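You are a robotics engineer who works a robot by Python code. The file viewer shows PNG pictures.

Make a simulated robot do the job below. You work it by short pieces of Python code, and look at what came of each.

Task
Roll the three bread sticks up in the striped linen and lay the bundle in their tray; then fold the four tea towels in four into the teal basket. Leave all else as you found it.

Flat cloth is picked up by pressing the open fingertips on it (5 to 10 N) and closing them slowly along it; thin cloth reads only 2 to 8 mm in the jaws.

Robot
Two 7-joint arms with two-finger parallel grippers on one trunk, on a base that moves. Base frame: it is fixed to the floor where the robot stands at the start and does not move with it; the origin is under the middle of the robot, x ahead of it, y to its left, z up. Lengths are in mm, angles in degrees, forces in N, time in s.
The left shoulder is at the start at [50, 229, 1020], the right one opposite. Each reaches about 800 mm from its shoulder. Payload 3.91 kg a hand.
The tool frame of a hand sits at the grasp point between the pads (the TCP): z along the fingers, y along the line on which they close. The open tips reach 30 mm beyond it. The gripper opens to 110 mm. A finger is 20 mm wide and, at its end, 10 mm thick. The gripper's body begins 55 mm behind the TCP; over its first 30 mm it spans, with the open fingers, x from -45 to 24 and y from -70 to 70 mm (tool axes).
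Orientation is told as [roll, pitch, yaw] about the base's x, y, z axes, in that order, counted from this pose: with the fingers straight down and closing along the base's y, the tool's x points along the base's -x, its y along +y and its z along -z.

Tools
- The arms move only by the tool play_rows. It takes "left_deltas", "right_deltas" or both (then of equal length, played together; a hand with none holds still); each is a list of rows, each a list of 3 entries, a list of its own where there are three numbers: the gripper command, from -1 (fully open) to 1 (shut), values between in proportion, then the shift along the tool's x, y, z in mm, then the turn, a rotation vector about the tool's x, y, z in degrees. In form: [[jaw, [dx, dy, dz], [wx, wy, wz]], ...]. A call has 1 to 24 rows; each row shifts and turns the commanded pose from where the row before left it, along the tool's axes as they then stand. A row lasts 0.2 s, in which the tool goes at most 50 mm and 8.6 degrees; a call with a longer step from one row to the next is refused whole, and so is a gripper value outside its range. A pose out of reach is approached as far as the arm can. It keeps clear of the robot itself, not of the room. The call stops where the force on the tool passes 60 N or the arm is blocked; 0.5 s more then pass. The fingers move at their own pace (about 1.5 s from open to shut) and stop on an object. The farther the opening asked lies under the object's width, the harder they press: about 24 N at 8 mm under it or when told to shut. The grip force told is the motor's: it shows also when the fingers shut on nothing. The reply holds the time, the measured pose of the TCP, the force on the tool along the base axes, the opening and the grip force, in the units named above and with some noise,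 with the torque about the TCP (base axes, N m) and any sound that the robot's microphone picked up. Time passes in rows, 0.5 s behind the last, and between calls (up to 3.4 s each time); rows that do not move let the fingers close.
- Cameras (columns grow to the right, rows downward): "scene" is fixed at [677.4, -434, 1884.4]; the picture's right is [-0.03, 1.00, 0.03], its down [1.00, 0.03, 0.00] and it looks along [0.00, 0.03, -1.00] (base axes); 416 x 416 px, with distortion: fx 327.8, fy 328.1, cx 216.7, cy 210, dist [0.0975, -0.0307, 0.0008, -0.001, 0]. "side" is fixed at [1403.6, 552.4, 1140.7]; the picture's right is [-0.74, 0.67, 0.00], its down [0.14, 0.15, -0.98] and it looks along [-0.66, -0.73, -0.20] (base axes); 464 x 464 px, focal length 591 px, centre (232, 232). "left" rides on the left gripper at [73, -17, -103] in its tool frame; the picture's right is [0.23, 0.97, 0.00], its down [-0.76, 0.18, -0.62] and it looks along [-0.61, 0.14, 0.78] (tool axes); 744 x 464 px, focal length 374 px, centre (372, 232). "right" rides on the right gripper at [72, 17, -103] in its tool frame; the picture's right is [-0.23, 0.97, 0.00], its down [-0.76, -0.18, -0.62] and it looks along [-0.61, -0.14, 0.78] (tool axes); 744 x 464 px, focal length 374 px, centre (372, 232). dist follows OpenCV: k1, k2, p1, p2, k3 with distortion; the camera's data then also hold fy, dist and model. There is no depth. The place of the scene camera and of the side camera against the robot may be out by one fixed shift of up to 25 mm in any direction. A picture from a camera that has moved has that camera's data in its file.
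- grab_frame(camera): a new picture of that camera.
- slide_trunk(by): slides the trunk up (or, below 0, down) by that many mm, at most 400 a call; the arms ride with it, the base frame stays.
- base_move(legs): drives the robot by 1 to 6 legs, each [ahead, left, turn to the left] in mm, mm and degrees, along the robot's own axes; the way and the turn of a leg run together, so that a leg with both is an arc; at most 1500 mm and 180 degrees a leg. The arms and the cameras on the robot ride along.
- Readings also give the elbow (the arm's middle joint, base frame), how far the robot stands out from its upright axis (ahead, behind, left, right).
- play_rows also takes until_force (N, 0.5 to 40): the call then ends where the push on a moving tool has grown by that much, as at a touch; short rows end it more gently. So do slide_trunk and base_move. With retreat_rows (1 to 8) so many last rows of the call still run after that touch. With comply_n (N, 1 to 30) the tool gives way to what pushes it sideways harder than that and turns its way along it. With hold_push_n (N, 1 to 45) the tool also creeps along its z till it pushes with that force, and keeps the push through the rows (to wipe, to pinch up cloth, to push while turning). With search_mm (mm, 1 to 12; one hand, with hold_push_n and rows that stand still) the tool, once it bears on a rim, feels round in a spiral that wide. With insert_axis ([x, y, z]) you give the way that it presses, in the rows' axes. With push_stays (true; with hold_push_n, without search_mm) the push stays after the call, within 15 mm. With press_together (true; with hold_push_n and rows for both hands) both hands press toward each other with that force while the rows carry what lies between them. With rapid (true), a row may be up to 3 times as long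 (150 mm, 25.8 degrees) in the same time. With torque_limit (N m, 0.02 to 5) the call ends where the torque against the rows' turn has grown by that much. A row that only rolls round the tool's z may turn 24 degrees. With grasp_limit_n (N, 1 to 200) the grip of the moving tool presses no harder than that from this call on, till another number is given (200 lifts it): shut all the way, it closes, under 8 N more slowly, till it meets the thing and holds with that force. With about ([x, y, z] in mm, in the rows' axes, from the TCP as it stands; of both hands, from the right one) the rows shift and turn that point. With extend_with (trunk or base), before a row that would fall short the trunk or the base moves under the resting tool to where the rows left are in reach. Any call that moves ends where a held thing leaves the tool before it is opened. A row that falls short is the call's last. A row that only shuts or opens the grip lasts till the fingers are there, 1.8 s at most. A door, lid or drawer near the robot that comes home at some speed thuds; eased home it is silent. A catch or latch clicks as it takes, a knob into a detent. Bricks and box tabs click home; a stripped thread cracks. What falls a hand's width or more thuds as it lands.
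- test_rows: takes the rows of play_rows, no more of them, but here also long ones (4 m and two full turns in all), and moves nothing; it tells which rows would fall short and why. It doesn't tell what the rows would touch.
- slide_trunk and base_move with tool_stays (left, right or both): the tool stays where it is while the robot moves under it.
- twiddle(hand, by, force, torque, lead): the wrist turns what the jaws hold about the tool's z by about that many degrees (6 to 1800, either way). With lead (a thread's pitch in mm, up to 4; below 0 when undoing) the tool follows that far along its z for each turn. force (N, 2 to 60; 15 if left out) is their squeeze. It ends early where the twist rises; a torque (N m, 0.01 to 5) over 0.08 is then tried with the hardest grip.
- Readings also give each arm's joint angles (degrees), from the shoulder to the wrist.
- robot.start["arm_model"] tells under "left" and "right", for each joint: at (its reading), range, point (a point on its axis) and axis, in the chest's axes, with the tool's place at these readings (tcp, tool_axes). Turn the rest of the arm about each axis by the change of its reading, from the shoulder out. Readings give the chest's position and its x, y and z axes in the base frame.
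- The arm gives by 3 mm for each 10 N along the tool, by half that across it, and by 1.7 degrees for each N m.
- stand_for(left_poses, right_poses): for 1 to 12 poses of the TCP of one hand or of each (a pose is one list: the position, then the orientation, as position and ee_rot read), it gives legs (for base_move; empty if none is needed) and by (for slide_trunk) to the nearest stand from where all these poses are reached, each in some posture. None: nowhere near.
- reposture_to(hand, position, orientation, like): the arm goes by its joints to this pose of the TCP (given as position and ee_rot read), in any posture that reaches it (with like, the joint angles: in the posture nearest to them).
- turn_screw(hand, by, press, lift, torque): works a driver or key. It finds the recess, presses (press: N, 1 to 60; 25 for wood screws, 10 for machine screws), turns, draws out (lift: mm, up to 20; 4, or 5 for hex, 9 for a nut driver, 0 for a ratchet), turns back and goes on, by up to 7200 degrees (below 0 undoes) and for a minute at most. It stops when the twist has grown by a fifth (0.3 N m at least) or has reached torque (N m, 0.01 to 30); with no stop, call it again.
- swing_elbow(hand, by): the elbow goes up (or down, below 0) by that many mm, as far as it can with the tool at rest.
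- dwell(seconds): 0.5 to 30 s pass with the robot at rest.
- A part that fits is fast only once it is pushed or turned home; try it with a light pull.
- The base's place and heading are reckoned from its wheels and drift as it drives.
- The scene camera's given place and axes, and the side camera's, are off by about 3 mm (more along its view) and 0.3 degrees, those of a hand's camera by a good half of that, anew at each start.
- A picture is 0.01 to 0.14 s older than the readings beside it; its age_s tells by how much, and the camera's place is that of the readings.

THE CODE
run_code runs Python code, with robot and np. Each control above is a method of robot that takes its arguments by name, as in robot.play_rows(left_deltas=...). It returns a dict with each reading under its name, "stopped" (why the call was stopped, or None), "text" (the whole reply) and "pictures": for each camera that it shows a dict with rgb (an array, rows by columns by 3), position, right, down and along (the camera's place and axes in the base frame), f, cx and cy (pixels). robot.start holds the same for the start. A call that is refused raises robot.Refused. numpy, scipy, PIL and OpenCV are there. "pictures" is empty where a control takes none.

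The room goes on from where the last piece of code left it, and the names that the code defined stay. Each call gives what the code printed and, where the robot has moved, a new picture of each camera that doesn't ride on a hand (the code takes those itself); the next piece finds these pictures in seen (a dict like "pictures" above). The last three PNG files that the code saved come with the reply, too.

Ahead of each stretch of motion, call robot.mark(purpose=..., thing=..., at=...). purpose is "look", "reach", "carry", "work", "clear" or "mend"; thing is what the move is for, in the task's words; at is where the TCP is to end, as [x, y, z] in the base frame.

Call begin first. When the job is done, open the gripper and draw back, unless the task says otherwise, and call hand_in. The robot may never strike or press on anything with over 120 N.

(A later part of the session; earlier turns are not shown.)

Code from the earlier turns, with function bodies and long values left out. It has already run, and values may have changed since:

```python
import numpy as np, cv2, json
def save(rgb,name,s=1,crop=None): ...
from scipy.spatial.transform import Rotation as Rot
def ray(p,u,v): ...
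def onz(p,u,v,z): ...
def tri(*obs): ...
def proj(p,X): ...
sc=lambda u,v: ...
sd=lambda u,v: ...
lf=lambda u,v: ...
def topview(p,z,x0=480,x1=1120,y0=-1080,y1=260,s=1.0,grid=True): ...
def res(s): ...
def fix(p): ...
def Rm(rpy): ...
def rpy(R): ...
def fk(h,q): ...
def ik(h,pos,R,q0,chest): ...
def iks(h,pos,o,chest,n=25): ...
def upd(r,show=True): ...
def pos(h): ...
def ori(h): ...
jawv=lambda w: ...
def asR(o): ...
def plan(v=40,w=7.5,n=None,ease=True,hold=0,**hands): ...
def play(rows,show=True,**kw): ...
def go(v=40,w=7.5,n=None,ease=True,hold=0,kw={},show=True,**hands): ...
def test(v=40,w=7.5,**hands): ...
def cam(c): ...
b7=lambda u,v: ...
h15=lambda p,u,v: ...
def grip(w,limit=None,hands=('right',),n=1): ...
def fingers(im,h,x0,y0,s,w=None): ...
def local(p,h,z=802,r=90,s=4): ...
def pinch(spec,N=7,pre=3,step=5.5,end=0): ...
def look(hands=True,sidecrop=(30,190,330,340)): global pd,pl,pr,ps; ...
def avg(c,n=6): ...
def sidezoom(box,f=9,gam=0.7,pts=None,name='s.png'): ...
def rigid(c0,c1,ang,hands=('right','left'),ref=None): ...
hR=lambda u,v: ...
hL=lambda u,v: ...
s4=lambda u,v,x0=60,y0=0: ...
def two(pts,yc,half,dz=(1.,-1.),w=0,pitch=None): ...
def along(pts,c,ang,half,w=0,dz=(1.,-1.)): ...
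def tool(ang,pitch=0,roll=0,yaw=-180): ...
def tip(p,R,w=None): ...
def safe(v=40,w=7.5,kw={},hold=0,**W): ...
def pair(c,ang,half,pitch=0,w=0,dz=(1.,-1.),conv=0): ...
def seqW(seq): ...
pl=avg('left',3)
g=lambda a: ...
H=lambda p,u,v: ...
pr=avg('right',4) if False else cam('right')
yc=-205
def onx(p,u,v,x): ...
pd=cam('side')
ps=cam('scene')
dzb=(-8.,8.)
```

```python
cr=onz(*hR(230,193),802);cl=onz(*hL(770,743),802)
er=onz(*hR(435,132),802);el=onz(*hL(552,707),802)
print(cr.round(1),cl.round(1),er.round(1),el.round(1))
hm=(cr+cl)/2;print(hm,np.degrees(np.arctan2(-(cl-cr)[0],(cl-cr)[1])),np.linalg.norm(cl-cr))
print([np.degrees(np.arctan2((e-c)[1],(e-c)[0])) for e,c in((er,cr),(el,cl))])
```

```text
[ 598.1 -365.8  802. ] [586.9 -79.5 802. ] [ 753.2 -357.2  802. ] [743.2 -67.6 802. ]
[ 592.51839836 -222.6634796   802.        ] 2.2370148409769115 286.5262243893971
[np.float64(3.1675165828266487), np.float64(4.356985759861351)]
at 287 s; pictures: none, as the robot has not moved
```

```python
def along2(pts,c,ang,half,w=0):
    """pts: (s, height, ds of the right hand (left opposite), dz of the right hand (left opposite)[, width])"""
    Rz=Rot.from_euler('z',ang,degrees=True).as_matrix();out={}
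    for h,sg,yaw in(('right',-1,-90),('left',1,90)):
        out[h]=[]
        for p in pts:
            R=Rz@Rm([0,0,yaw])
            out[h].append((np.array([c[0],c[1],802.])+Rz@np.array([p[0]-sg*p[2],sg*half,p[1]-sg*p[3]])-30*R[:,2],R,p[4] if len(p)>4 else w))
    return out
robot.mark(purpose='work',thing='brown tea towel (first fold, hem to hem)',at=[628,-343,836])
angb=3.0
r=safe(v=20,**along2([(198,180,1,-7),(152,158,3,-6),(100,113,5,-3),(60,56,6,0)],hm,angb,122))
look(sidecrop=(100,160,400,340))
```

```text
t 290.0 stopped None
  left [639.7, -99.0, 888.4] [0.2, 0.1, 93.0] F [-0.3, -0.2, 0.0] w 2.6 g 5.7 q [108, 29, -114, 120, -83, 70, -1]
  right [664.4, -341.2, 888.1] [0.0, -0.1, -87.0] F [-0.1, 0.2, -0.2] w 2.8 g 5.2 q [108, 43, -116, 120, -85, 72, -20]
  | left joints allow a turn about the tool's z of: [170.0, -190.0]
  | right joints allow a turn about the tool's z of: [200.0, -150.0]
at 290 s; pictures: scene, side, h.png, s.png
```

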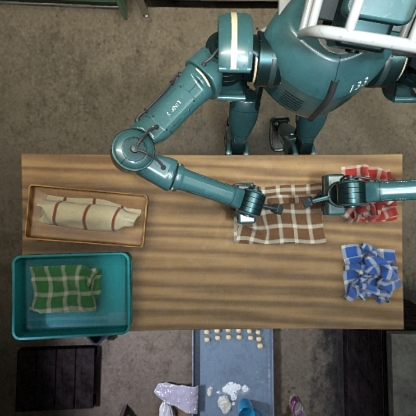

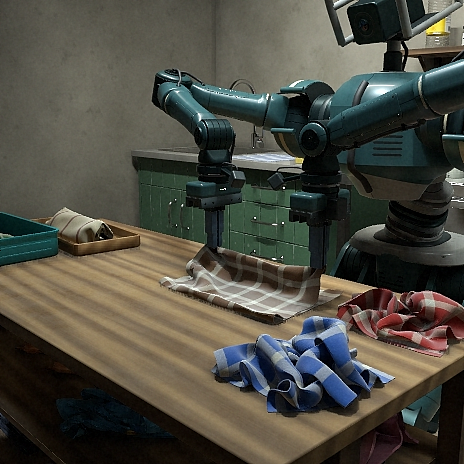

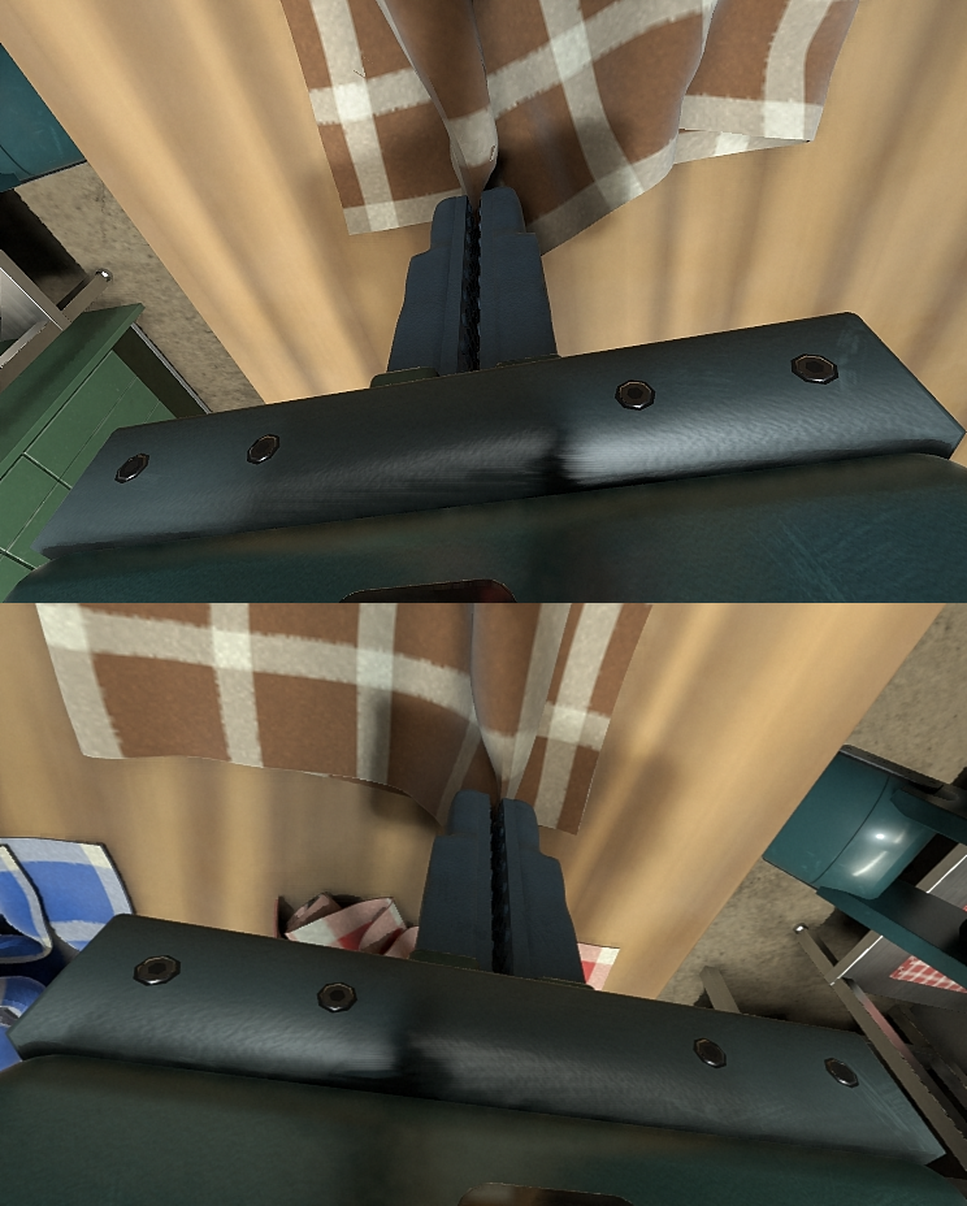

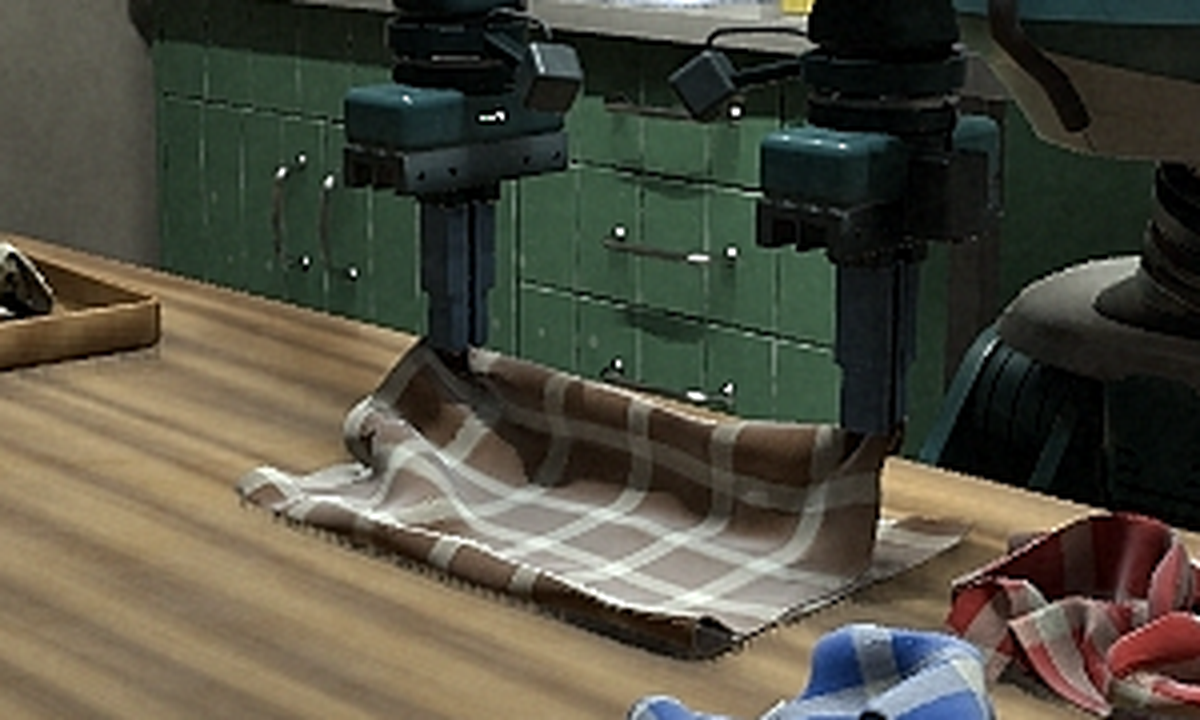

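```python
def sc(p,c,ang):
    d=np.array(p[:2])-np.array(c[:2]);a=np.radians(ang);return np.array([d[0]*np.cos(a)+d[1]*np.sin(a),-d[0]*np.sin(a)+d[1]*np.cos(a)]).round(1)
for nm,f,uv,z in [('R hem',hR,(350,235),802),('R fold',hR,(812,140),808),('R band4',hR,(790,135),815),('R kink',hR,(680,130),810),('R band2',hR,(622,198),835),('L hem',hL,(577,833),802),('L fold',hL,(85,757),808),('L b4',hL,(107,757),815),('L b3',hL,(245,764),806),('L b2',hL,(375,785),808)]:
    p=onz(*f(*uv),z);print(nm,p.round(1),sc(p,hm,angb))
save(topview(ps,805,560,860,-400,-20,2.8),'b.png',1)
save(pr['rgb'],'a.png',2.4,(220,0,680,220))
```

```text
R hem [ 599.3 -368.2  802. ] [  -0.8 -145.7]
R fold [ 790.  -356.2  808. ] [ 190.2 -143.7]
R band4 [ 777.3 -349.4  815. ] [ 177.9 -136.3]
R kink [ 739.3 -342.6  810. ] [ 140.3 -127.4]
R band2 [ 712.5 -353.2  835. ] [ 113.  -136.6]
L hem [590.1 -75.4 802. ] [  5.3 147.2]
L fold [789.8 -56.8 808. ] [205.7 155.3]
L b4 [777.1 -63.3 815. ] [192.6 149.5]
L b3 [730.9 -70.  806. ] [146.2 145.2]
L b2 [679.8 -76.4 808. ] [ 94.8 141.5]
at 290 s; pictures: b.png, a.png
```

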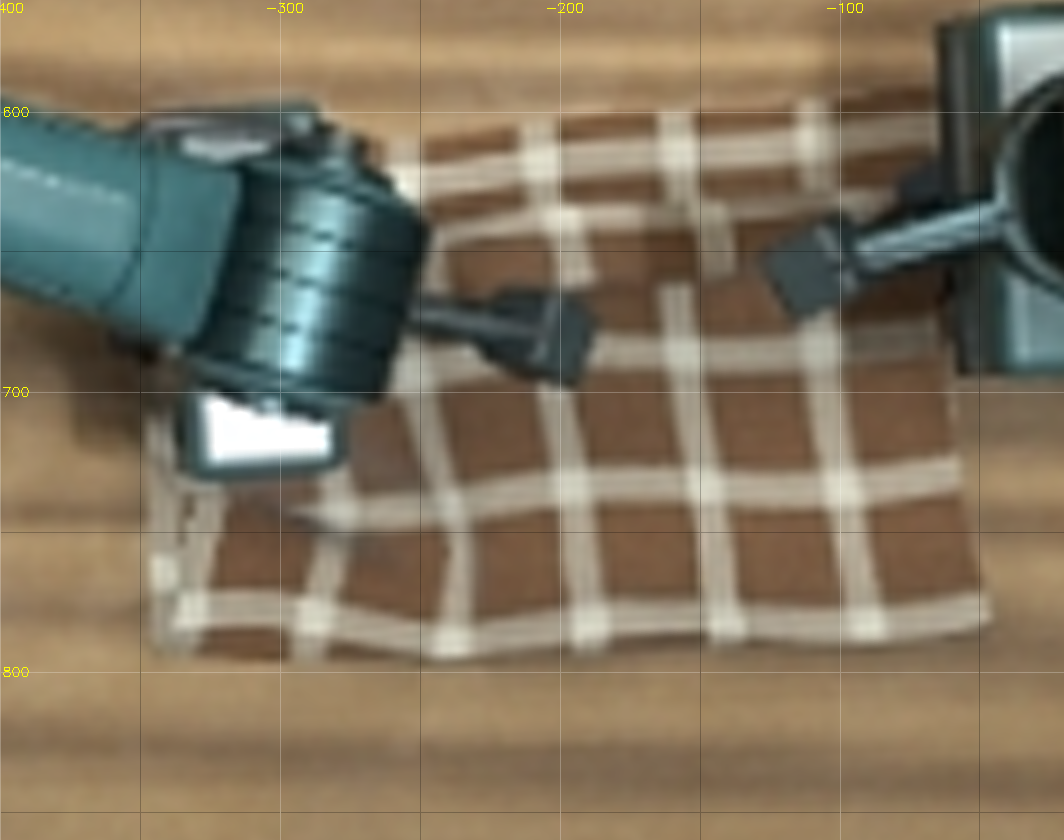

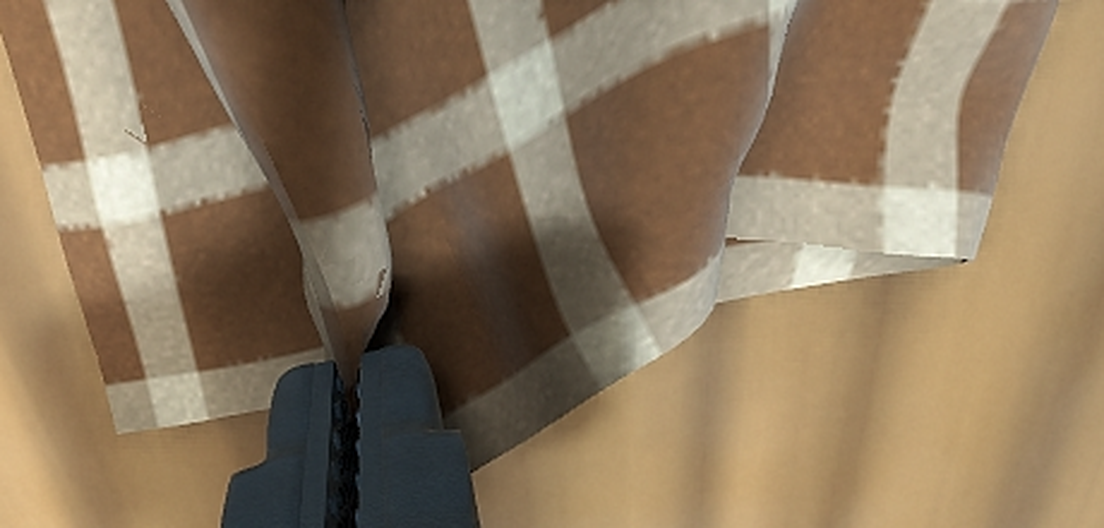

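```python
r=safe(v=12,**along2([(36,27,1,0),(26,5,0,1)],hm,angb,122.5))
look(sidecrop=(100,200,400,340))
```

```text
t 292.0 stopped None
  left [612.6, -99.6, 836.4] [-0.3, 0.2, 93.0] F [0.1, -0.4, 0.7] w 2.6 g 6.1 q [103, 27, -119, 124, -93, 64, 8]
  right [625.6, -343.0, 839.9] [0.1, 0.0, -87.0] F [0.4, -0.1, 3.5] w 2.9 g 5.5 q [104, 44, -121, 127, -95, 67, -12]
  | left joints allow a turn about the tool's z of: [180.0, -160.0]
  | right joints allow a turn about the tool's z of: [180.0, -160.0]
at 292 s; pictures: scene, side, h.png, s.png
```

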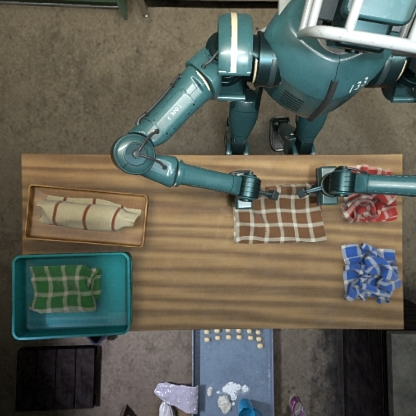

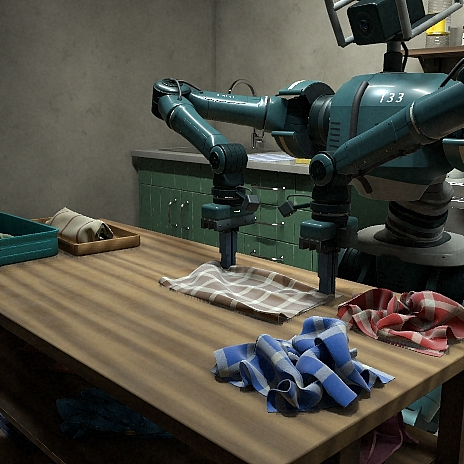

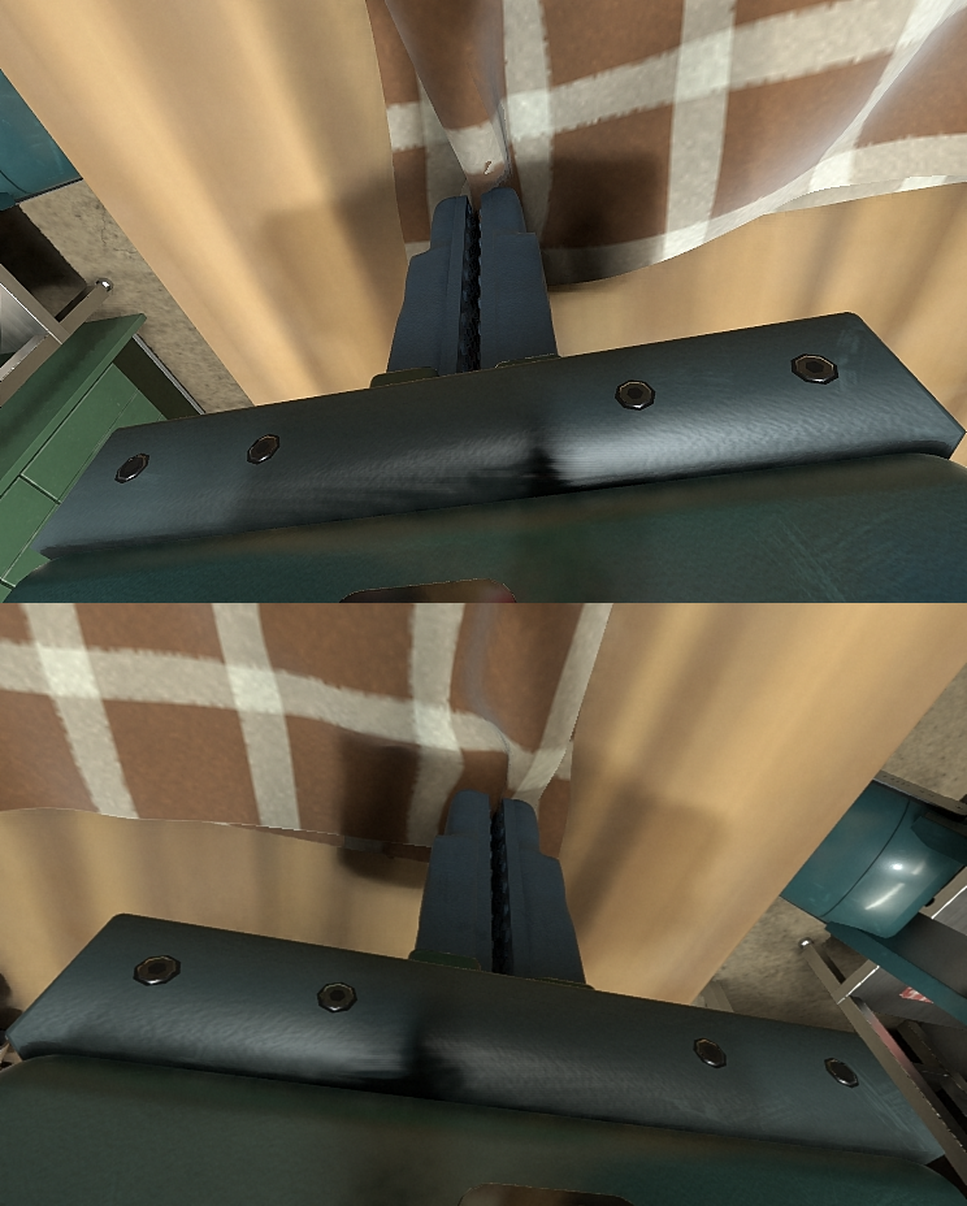

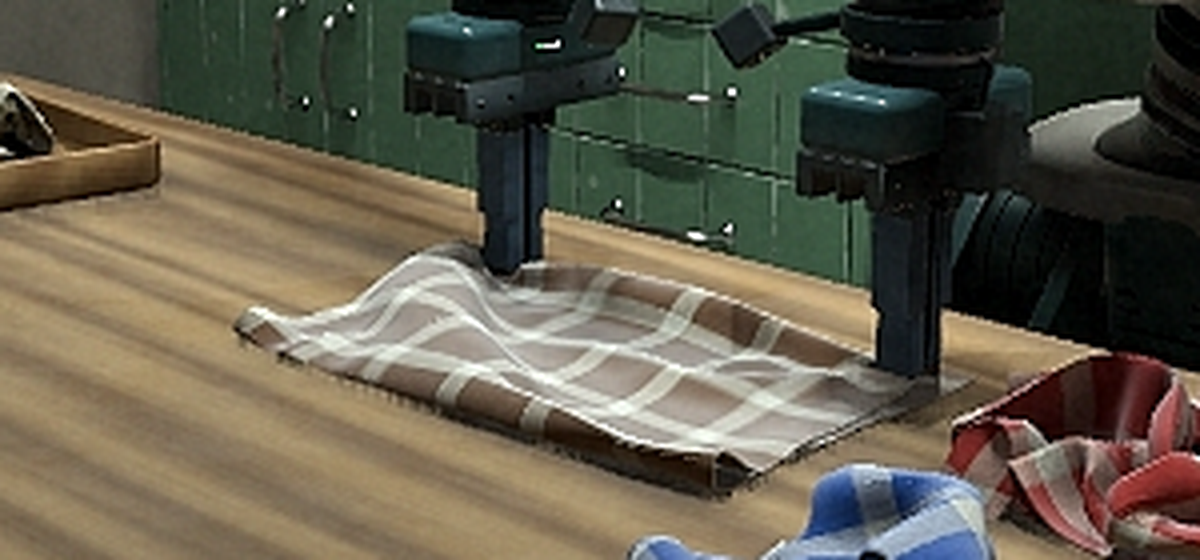

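```python
robot.mark(purpose='clear',thing='brown tea towel (let go of the first fold)',at=[618,-343,880])
r=go(v=8,n=9,ease=False,**along2([(23,5.5,0,1.5,14),(16,6,0,1.5,30),(14,20,0,1,36),(20,50,0,0,40)],hm,angb,122.5))
look(sidecrop=(100,200,400,340))
```

```text
t 294.4 stopped None
  left [606.4, -99.3, 882.0] [0.1, 0.2, 92.9] F [-0.4, 0.1, -0.2] w 38.6 g 0.0 q [108, 29, -114, 126, -86, 69, 6]
  right [618.8, -344.8, 879.8] [0.0, 0.0, -87.0] F [0.1, 0.0, -0.5] w 38.9 g 0.1 q [110, 46, -118, 130, -88, 71, -13]
  | left joints allow a turn about the tool's z of: [170.0, -180.0]
  | right joints allow a turn about the tool's z of: [180.0, -160.0]
at 294 s; pictures: scene, side, h.png, s.png
```

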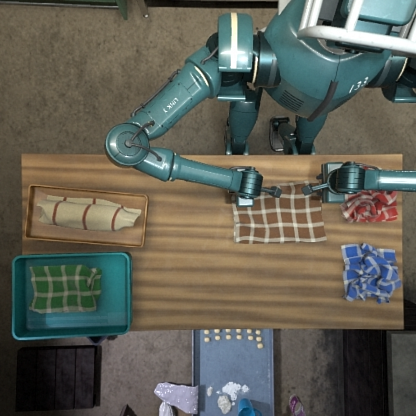

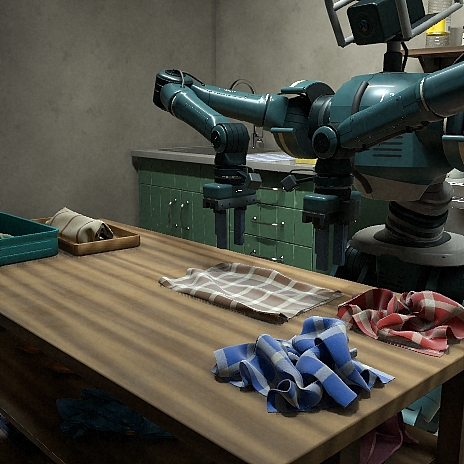

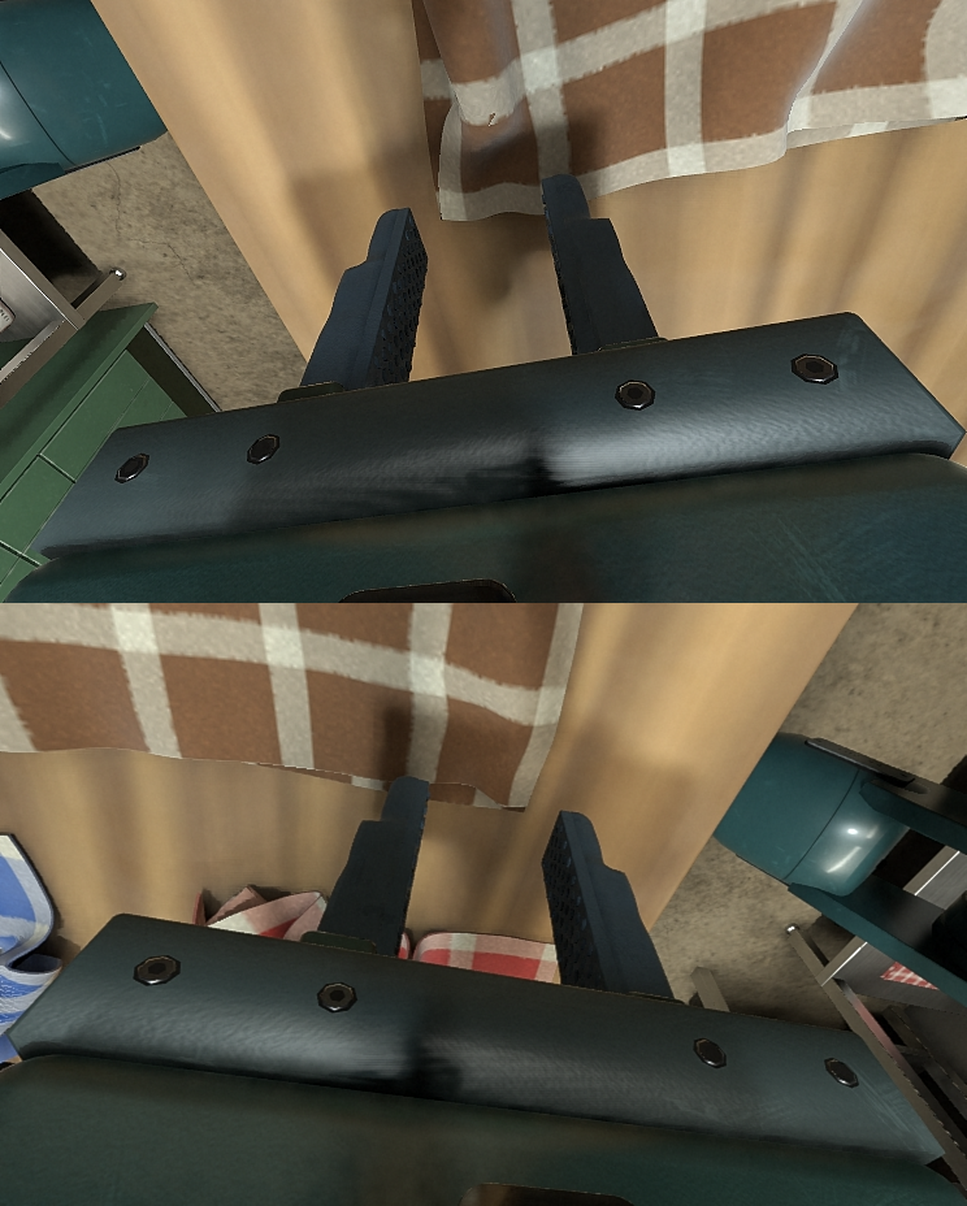

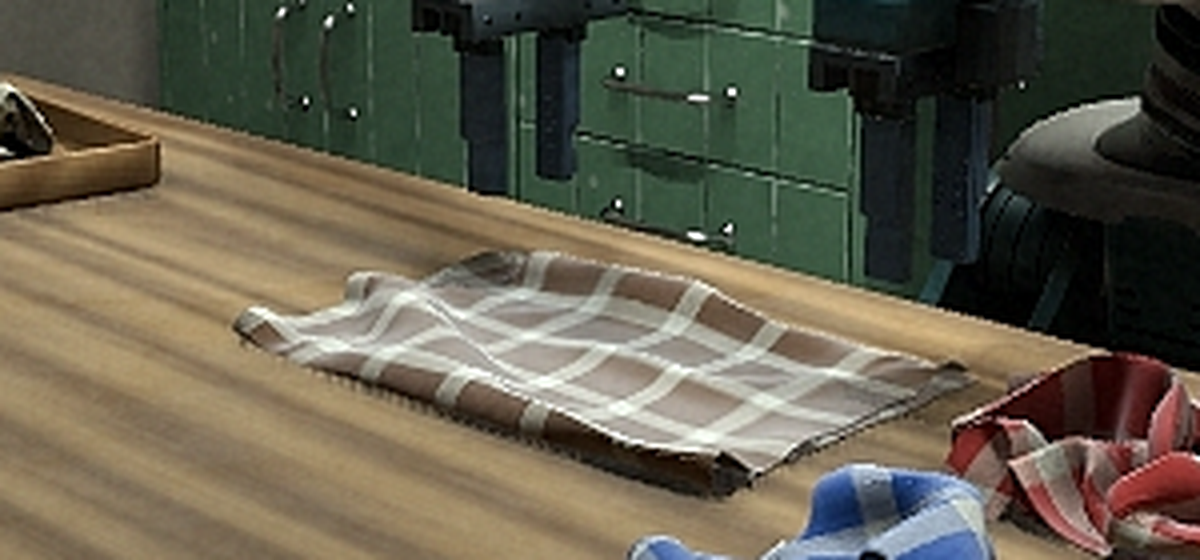

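```python
robot.mark(purpose='reach',thing='brown tea towel (middle of the strip, both edges)',at=[617,-220,836])
a2=4.2;u=np.array([np.cos(np.radians(a2)),np.sin(np.radians(a2)),0]);c0=np.array([593.5,-222,0])
pn=c0+23*u;pf=c0+182*u
r=safe(v=30,right=[([612,-305,892],Rm([0,0,-128]),46),(pn+[0,-6,880],tool(a2+4),46),(pn+[0,0,862],tool(a2),46)],
 left=[([715,-125,900],Rm([0,0,138]),46),(pf+[0,5,882],tool(a2-4),46),(pf+[0,0,862],tool(a2),46)])
look(sidecrop=(100,200,400,340))
```

```text
t 297.9 stopped None
  left [774.5, -207.6, 861.2] [-0.3, -0.1, -175.4] F [-0.4, 0.0, 0.1] w 44.5 g 0.0 q [101, 2, -116, 74, -71, 70, 70]
  right [616.6, -219.6, 862.3] [0.0, -0.2, -176.0] F [0.0, 0.1, -0.3] w 44.9 g 0.1 q [106, 19, -115, 119, -86, 66, 91]
  | left joints allow a turn about the tool's z of: [240.0, -120.0]
  | right joints allow a turn about the tool's z of: [80.0, -260.0]
at 298 s; pictures: scene, side, h.png, s.png
```

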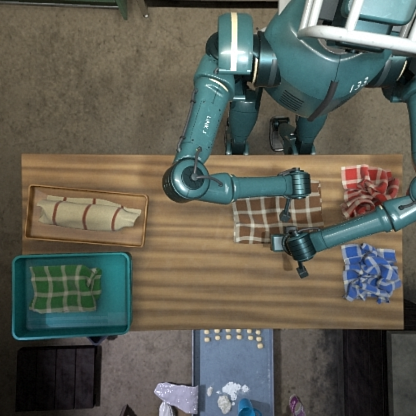

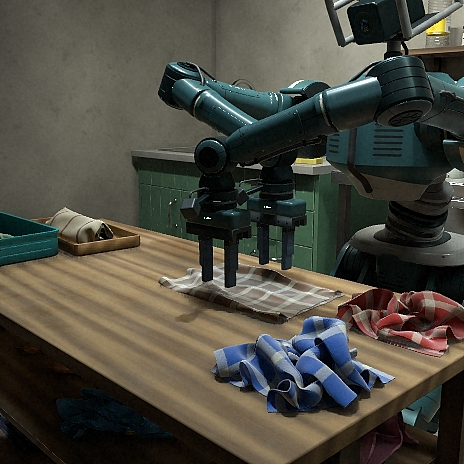

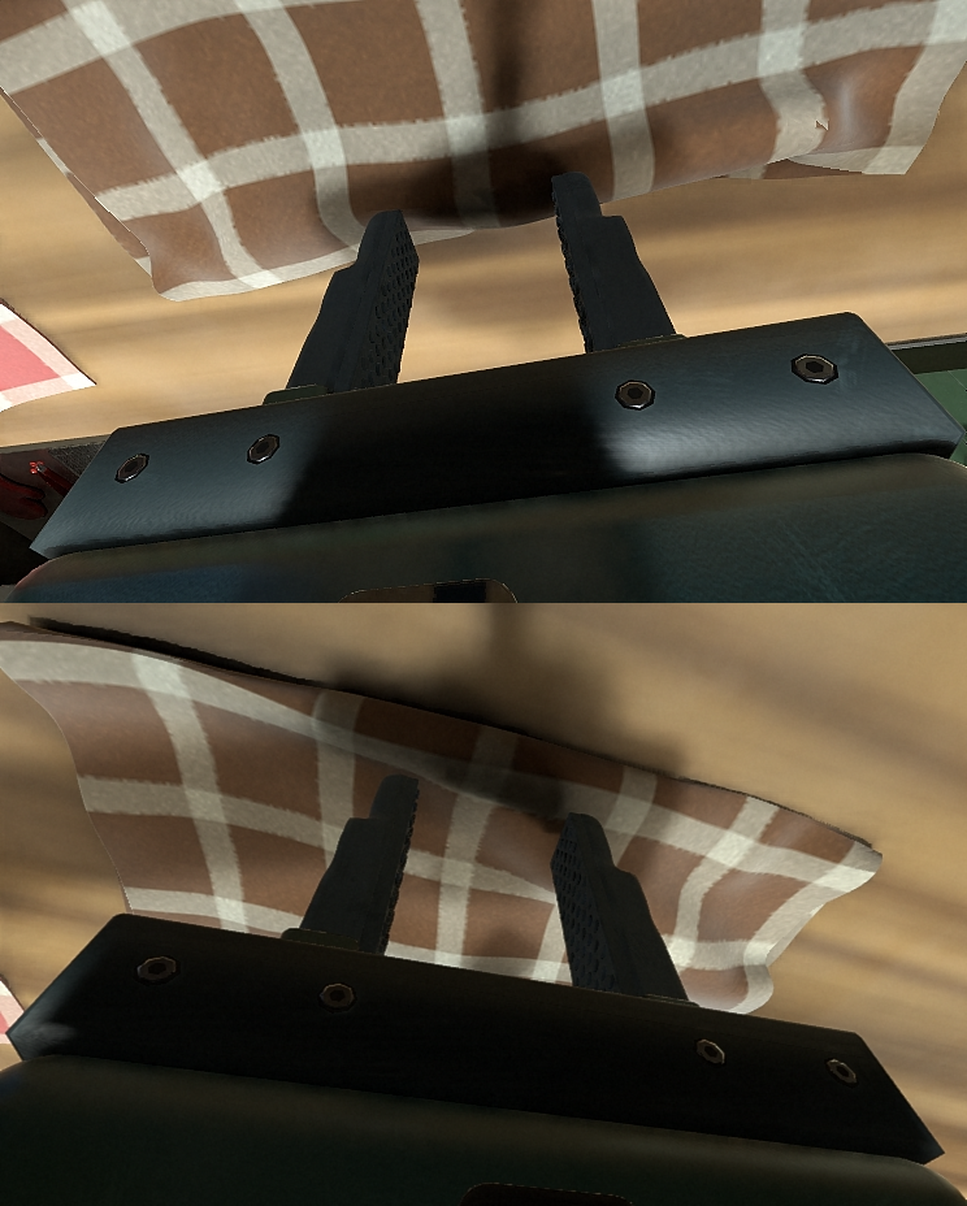

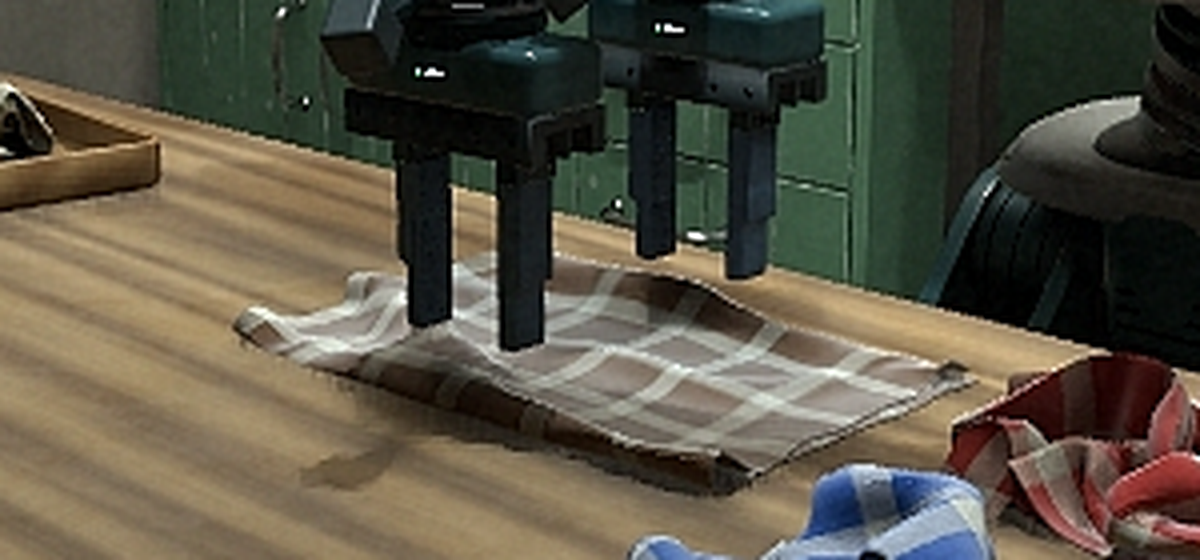

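```python
a=fingers(topview(pr,805,570,700,-390,-40,2.6),'right',570,-390,2.6);b=fingers(topview(pl,807,700,830,-390,-40,2.6),'left',700,-390,2.6)
save(np.vstack([a,b]),'a.png',1.2)
```

```text
at 298 s; pictures: a.png
```

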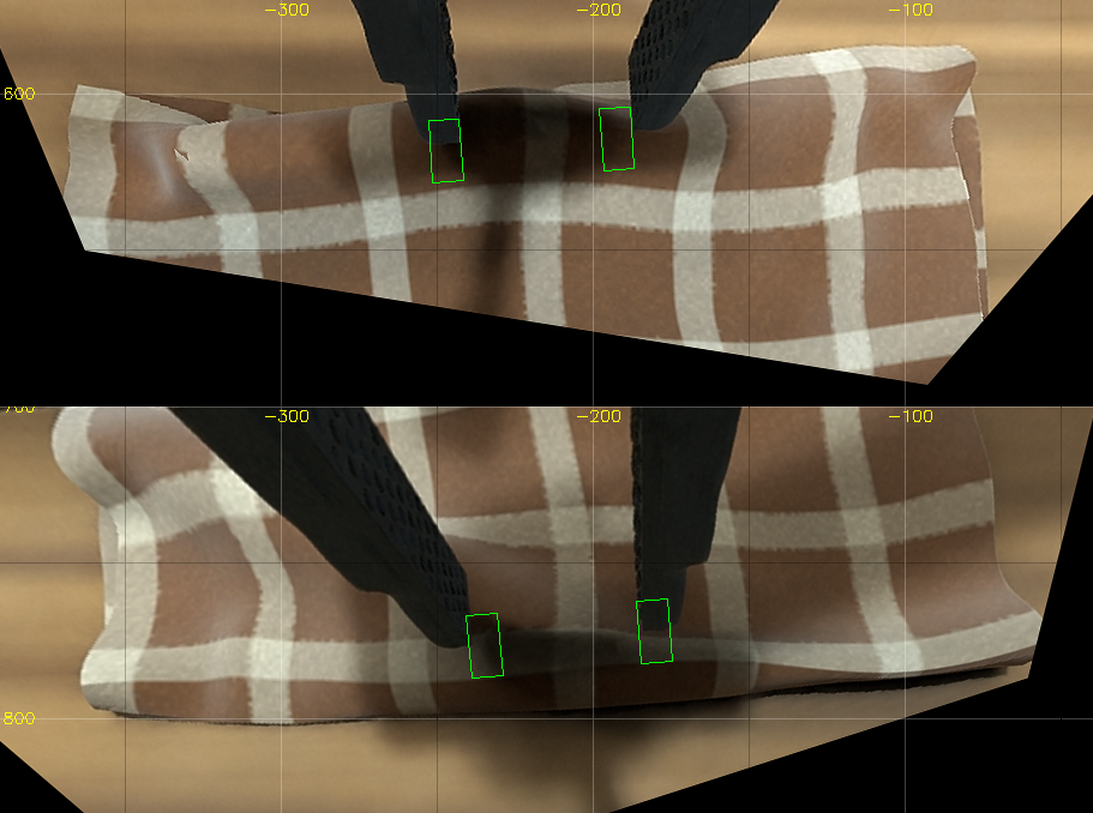

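```python
robot.mark(purpose='reach',thing='brown tea towel (pinch the middle at both edges)',at=[617,-222,835])
r=go(v=12,right=[([616.5,-222,838],tool(a2),46)],left=[([775.5,-210.5,836],tool(a2),46)])
r=pinch(dict(right=[0,0,0],left=[0,0,0]),N=8,pre=4)
look(sidecrop=(100,200,400,340))
```

```text
t 299.2 stopped None
  left [775.7, -210.0, 835.6] [0.0, 0.2, -175.8] F [-0.5, -0.1, 0.1] w 44.5 g 0.1 q [98, 1, -117, 72, -73, 67, 70]
  right [616.3, -222.6, 838.0] [-0.1, -0.1, -175.8] F [0.0, 0.1, 0.0] w 44.9 g 0.0 q [103, 18, -117, 118, -89, 64, 92]
  | left joints allow a turn about the tool's z of: [240.0, -110.0]
  | right joints allow a turn about the tool's z of: [80.0, -260.0]
t 307.3 stopped None
  left [776.2, -211.8, 830.7] [0.2, 0.4, -175.7] F [-1.4, -0.5, 9.3] w 2.5 g 7.5 q [98, 1, -117, 72, -73, 67, 70]
  right [616.9, -222.6, 834.1] [0.1, 0.1, -175.6] F [0.6, -1.2, 6.8] w 3.4 g 24.3 q [102, 18, -118, 118, -90, 64, 92]
  | left joints allow a turn about the tool's z of: [240.0, -110.0]
  | right joints allow a turn about the tool's z of: [80.0, -260.0]
at 307 s; pictures: scene, side, h.png, s.png
```

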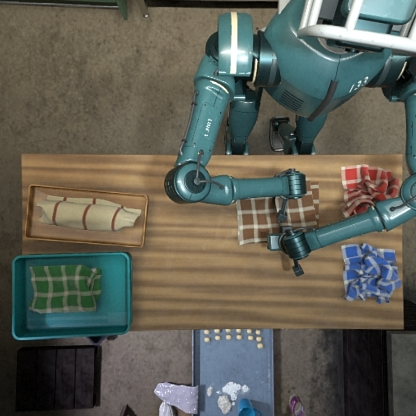

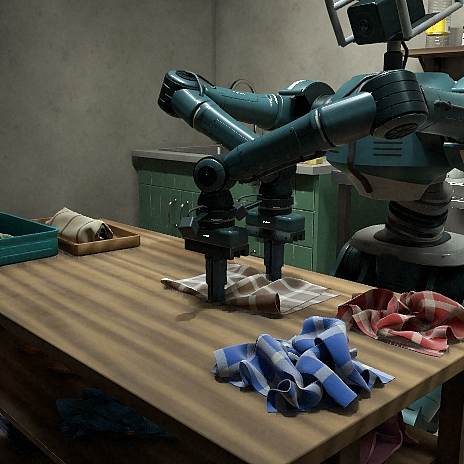

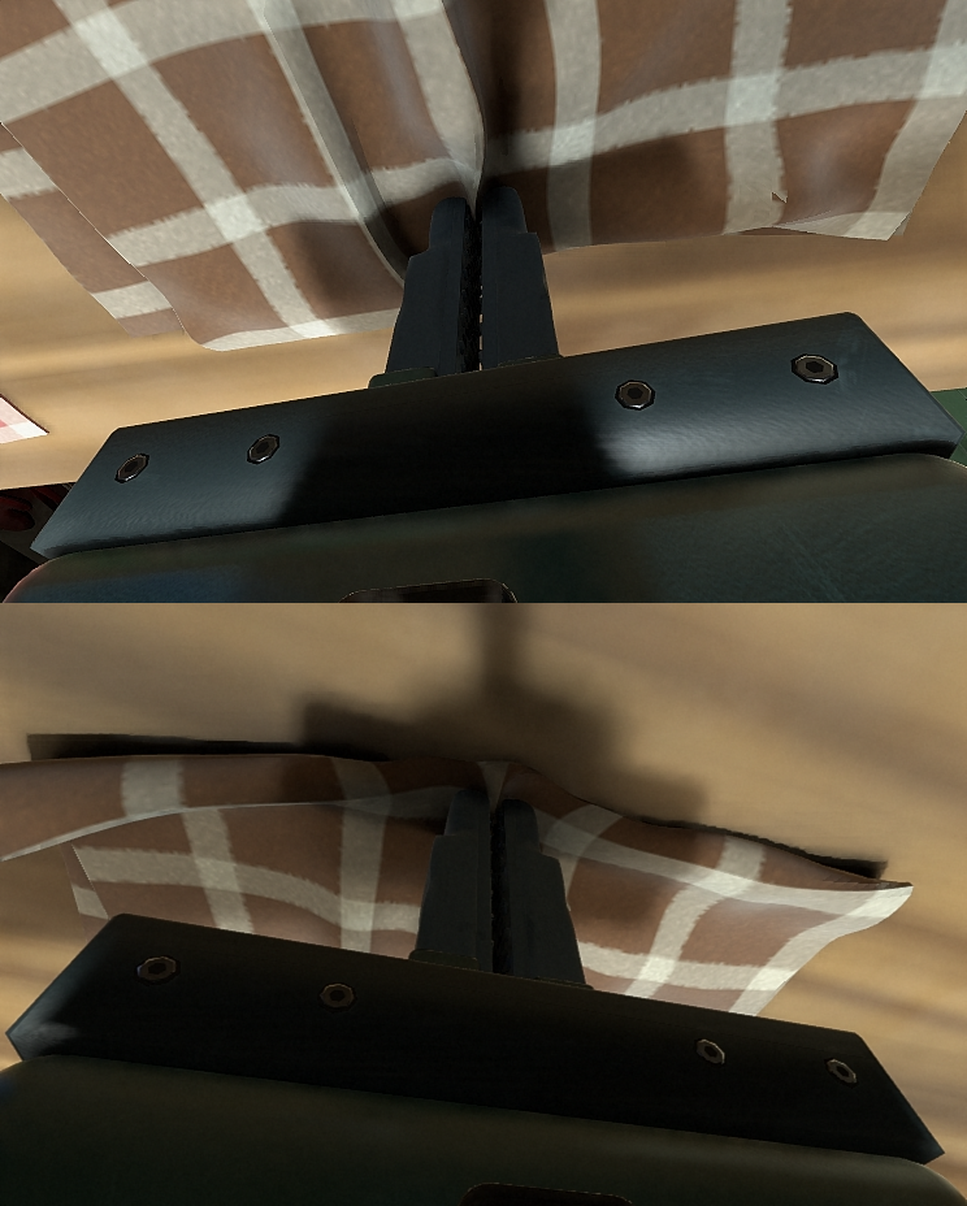

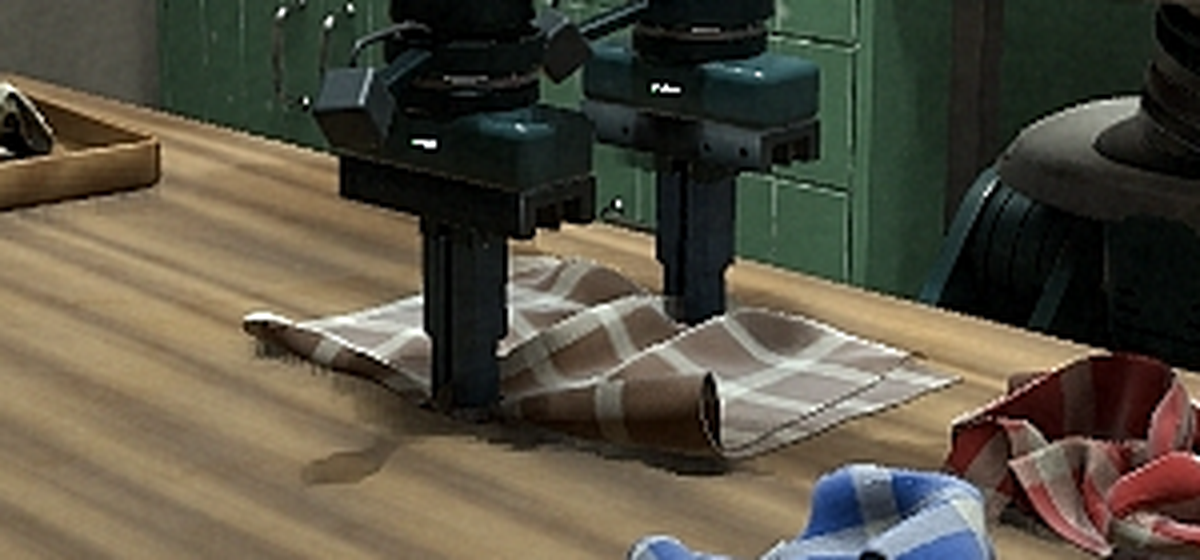

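```python
for uv in [(130,335),(205,350),(890,240)]: print(uv,onz(*hR(*uv),803).round(0))
robot.mark(purpose='work',thing='brown tea towel (second fold: lift it by the middle)',at=[617,-222,900])
cb=np.array([696.5,-217.2,0])
r=go(v=14,**seqW([pair(cb+[0,0,868],a2,80.5)]))
look(sidecrop=(100,200,400,340))
```

```text
(130, 335) [590. -85. 803.]
(205, 350) [ 578. -108.  803.]
(890, 240) [ 590. -350.  803.]
t 309.2 stopped None
  left [776.9, -210.4, 893.1] [0.0, -0.3, -176.3] F [-0.6, -0.1, -0.2] w 2.4 g 7.0 q [103, 3, -113, 73, -70, 73, 68]
  right [616.0, -223.0, 895.5] [0.0, 0.0, -175.6] F [0.2, -0.1, -0.6] w 3.3 g 24.4 q [109, 21, -111, 120, -81, 69, 90]
  | left joints allow a turn about the tool's z of: [240.0, -120.0]
  | right joints allow a turn about the tool's z of: [120.0, -260.0]
at 309 s; pictures: scene, side, h.png, s.png
```

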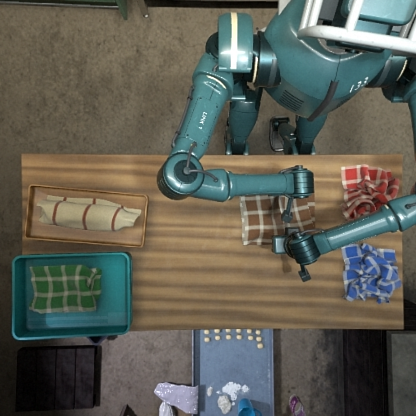

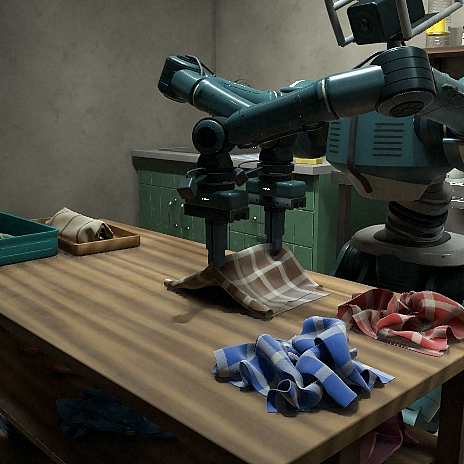

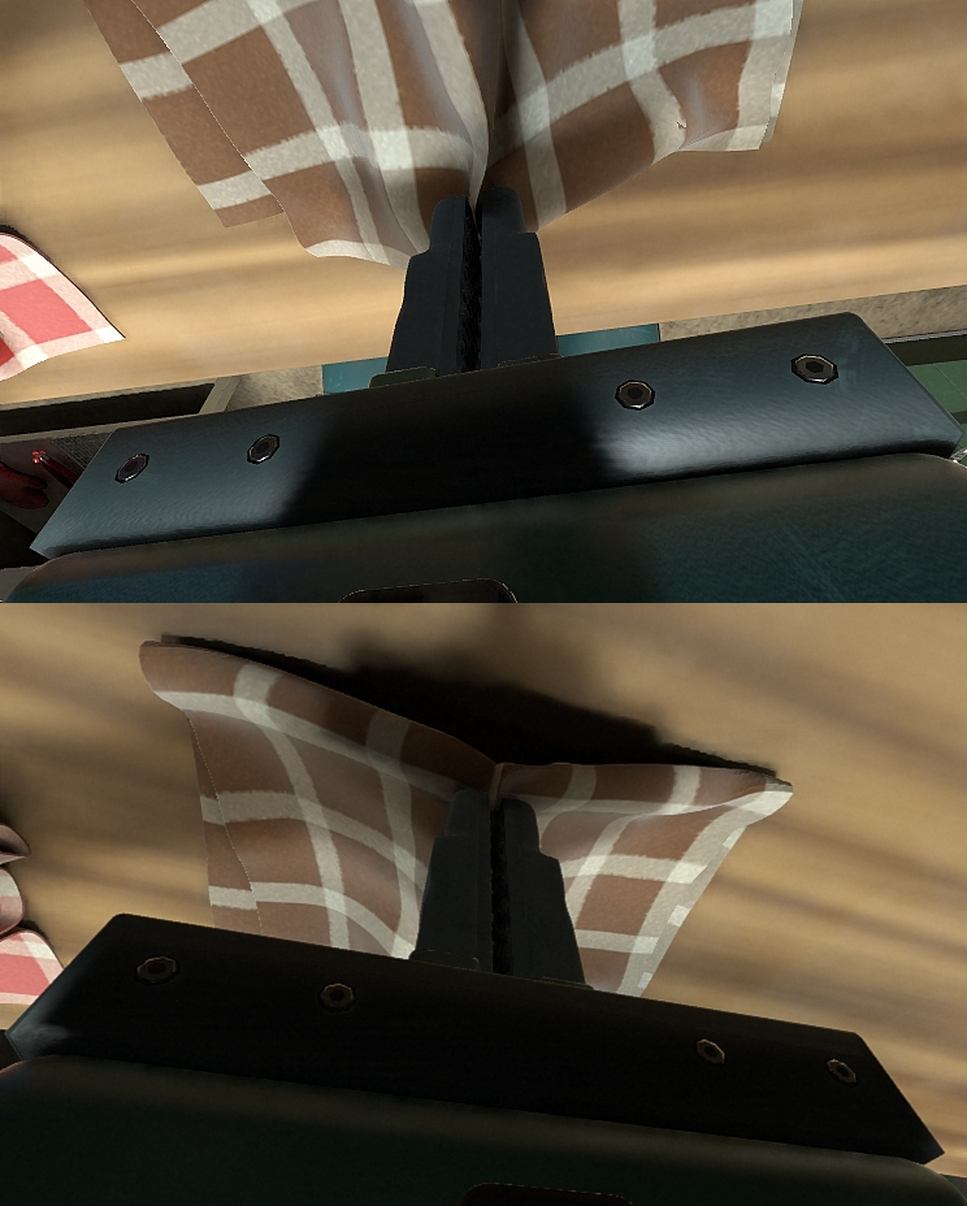

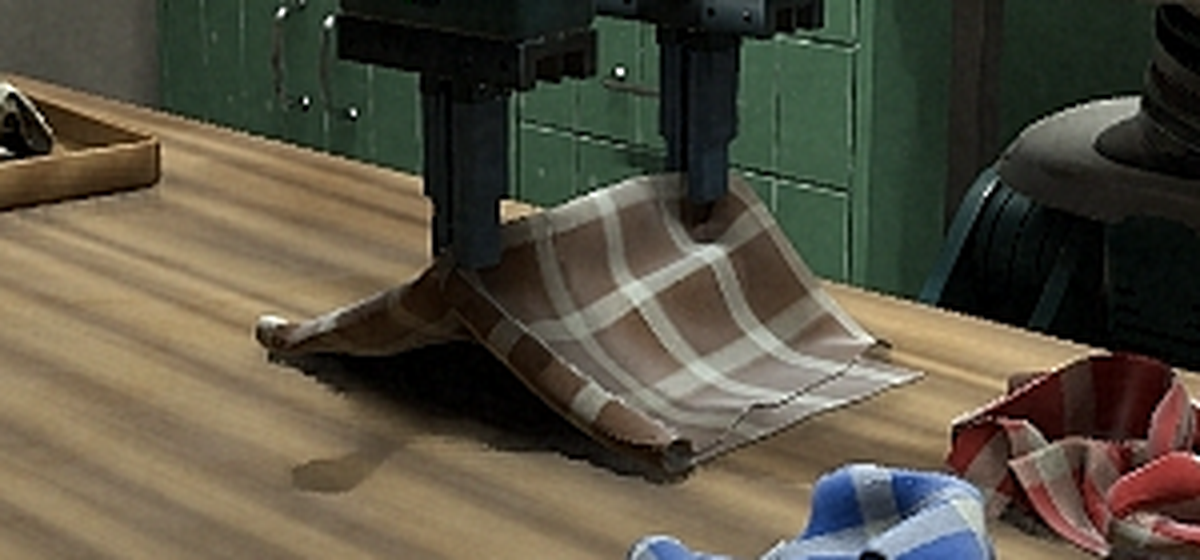

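```python
for uv,z in [((222,226),803),((313,255),815),((760,150),806),((778,120),803)]: print(uv,onz(*hR(*uv),z).round(0))
save(topview(ps,805,540,860,-400,-20,2.8),'b.png',1)
save(pr['rgb'],'a.png',2.4,(100,0,660,240))
sidezoom((150,230,350,330),6,0.6)
```

```text
(222, 226) [598. -99. 803.]
(313, 255) [ 583. -140.  815.]
(760, 150) [ 599. -334.  806.]
(778, 120) [ 609. -340.  803.]
at 309 s; pictures: b.png, a.png, s.png
```

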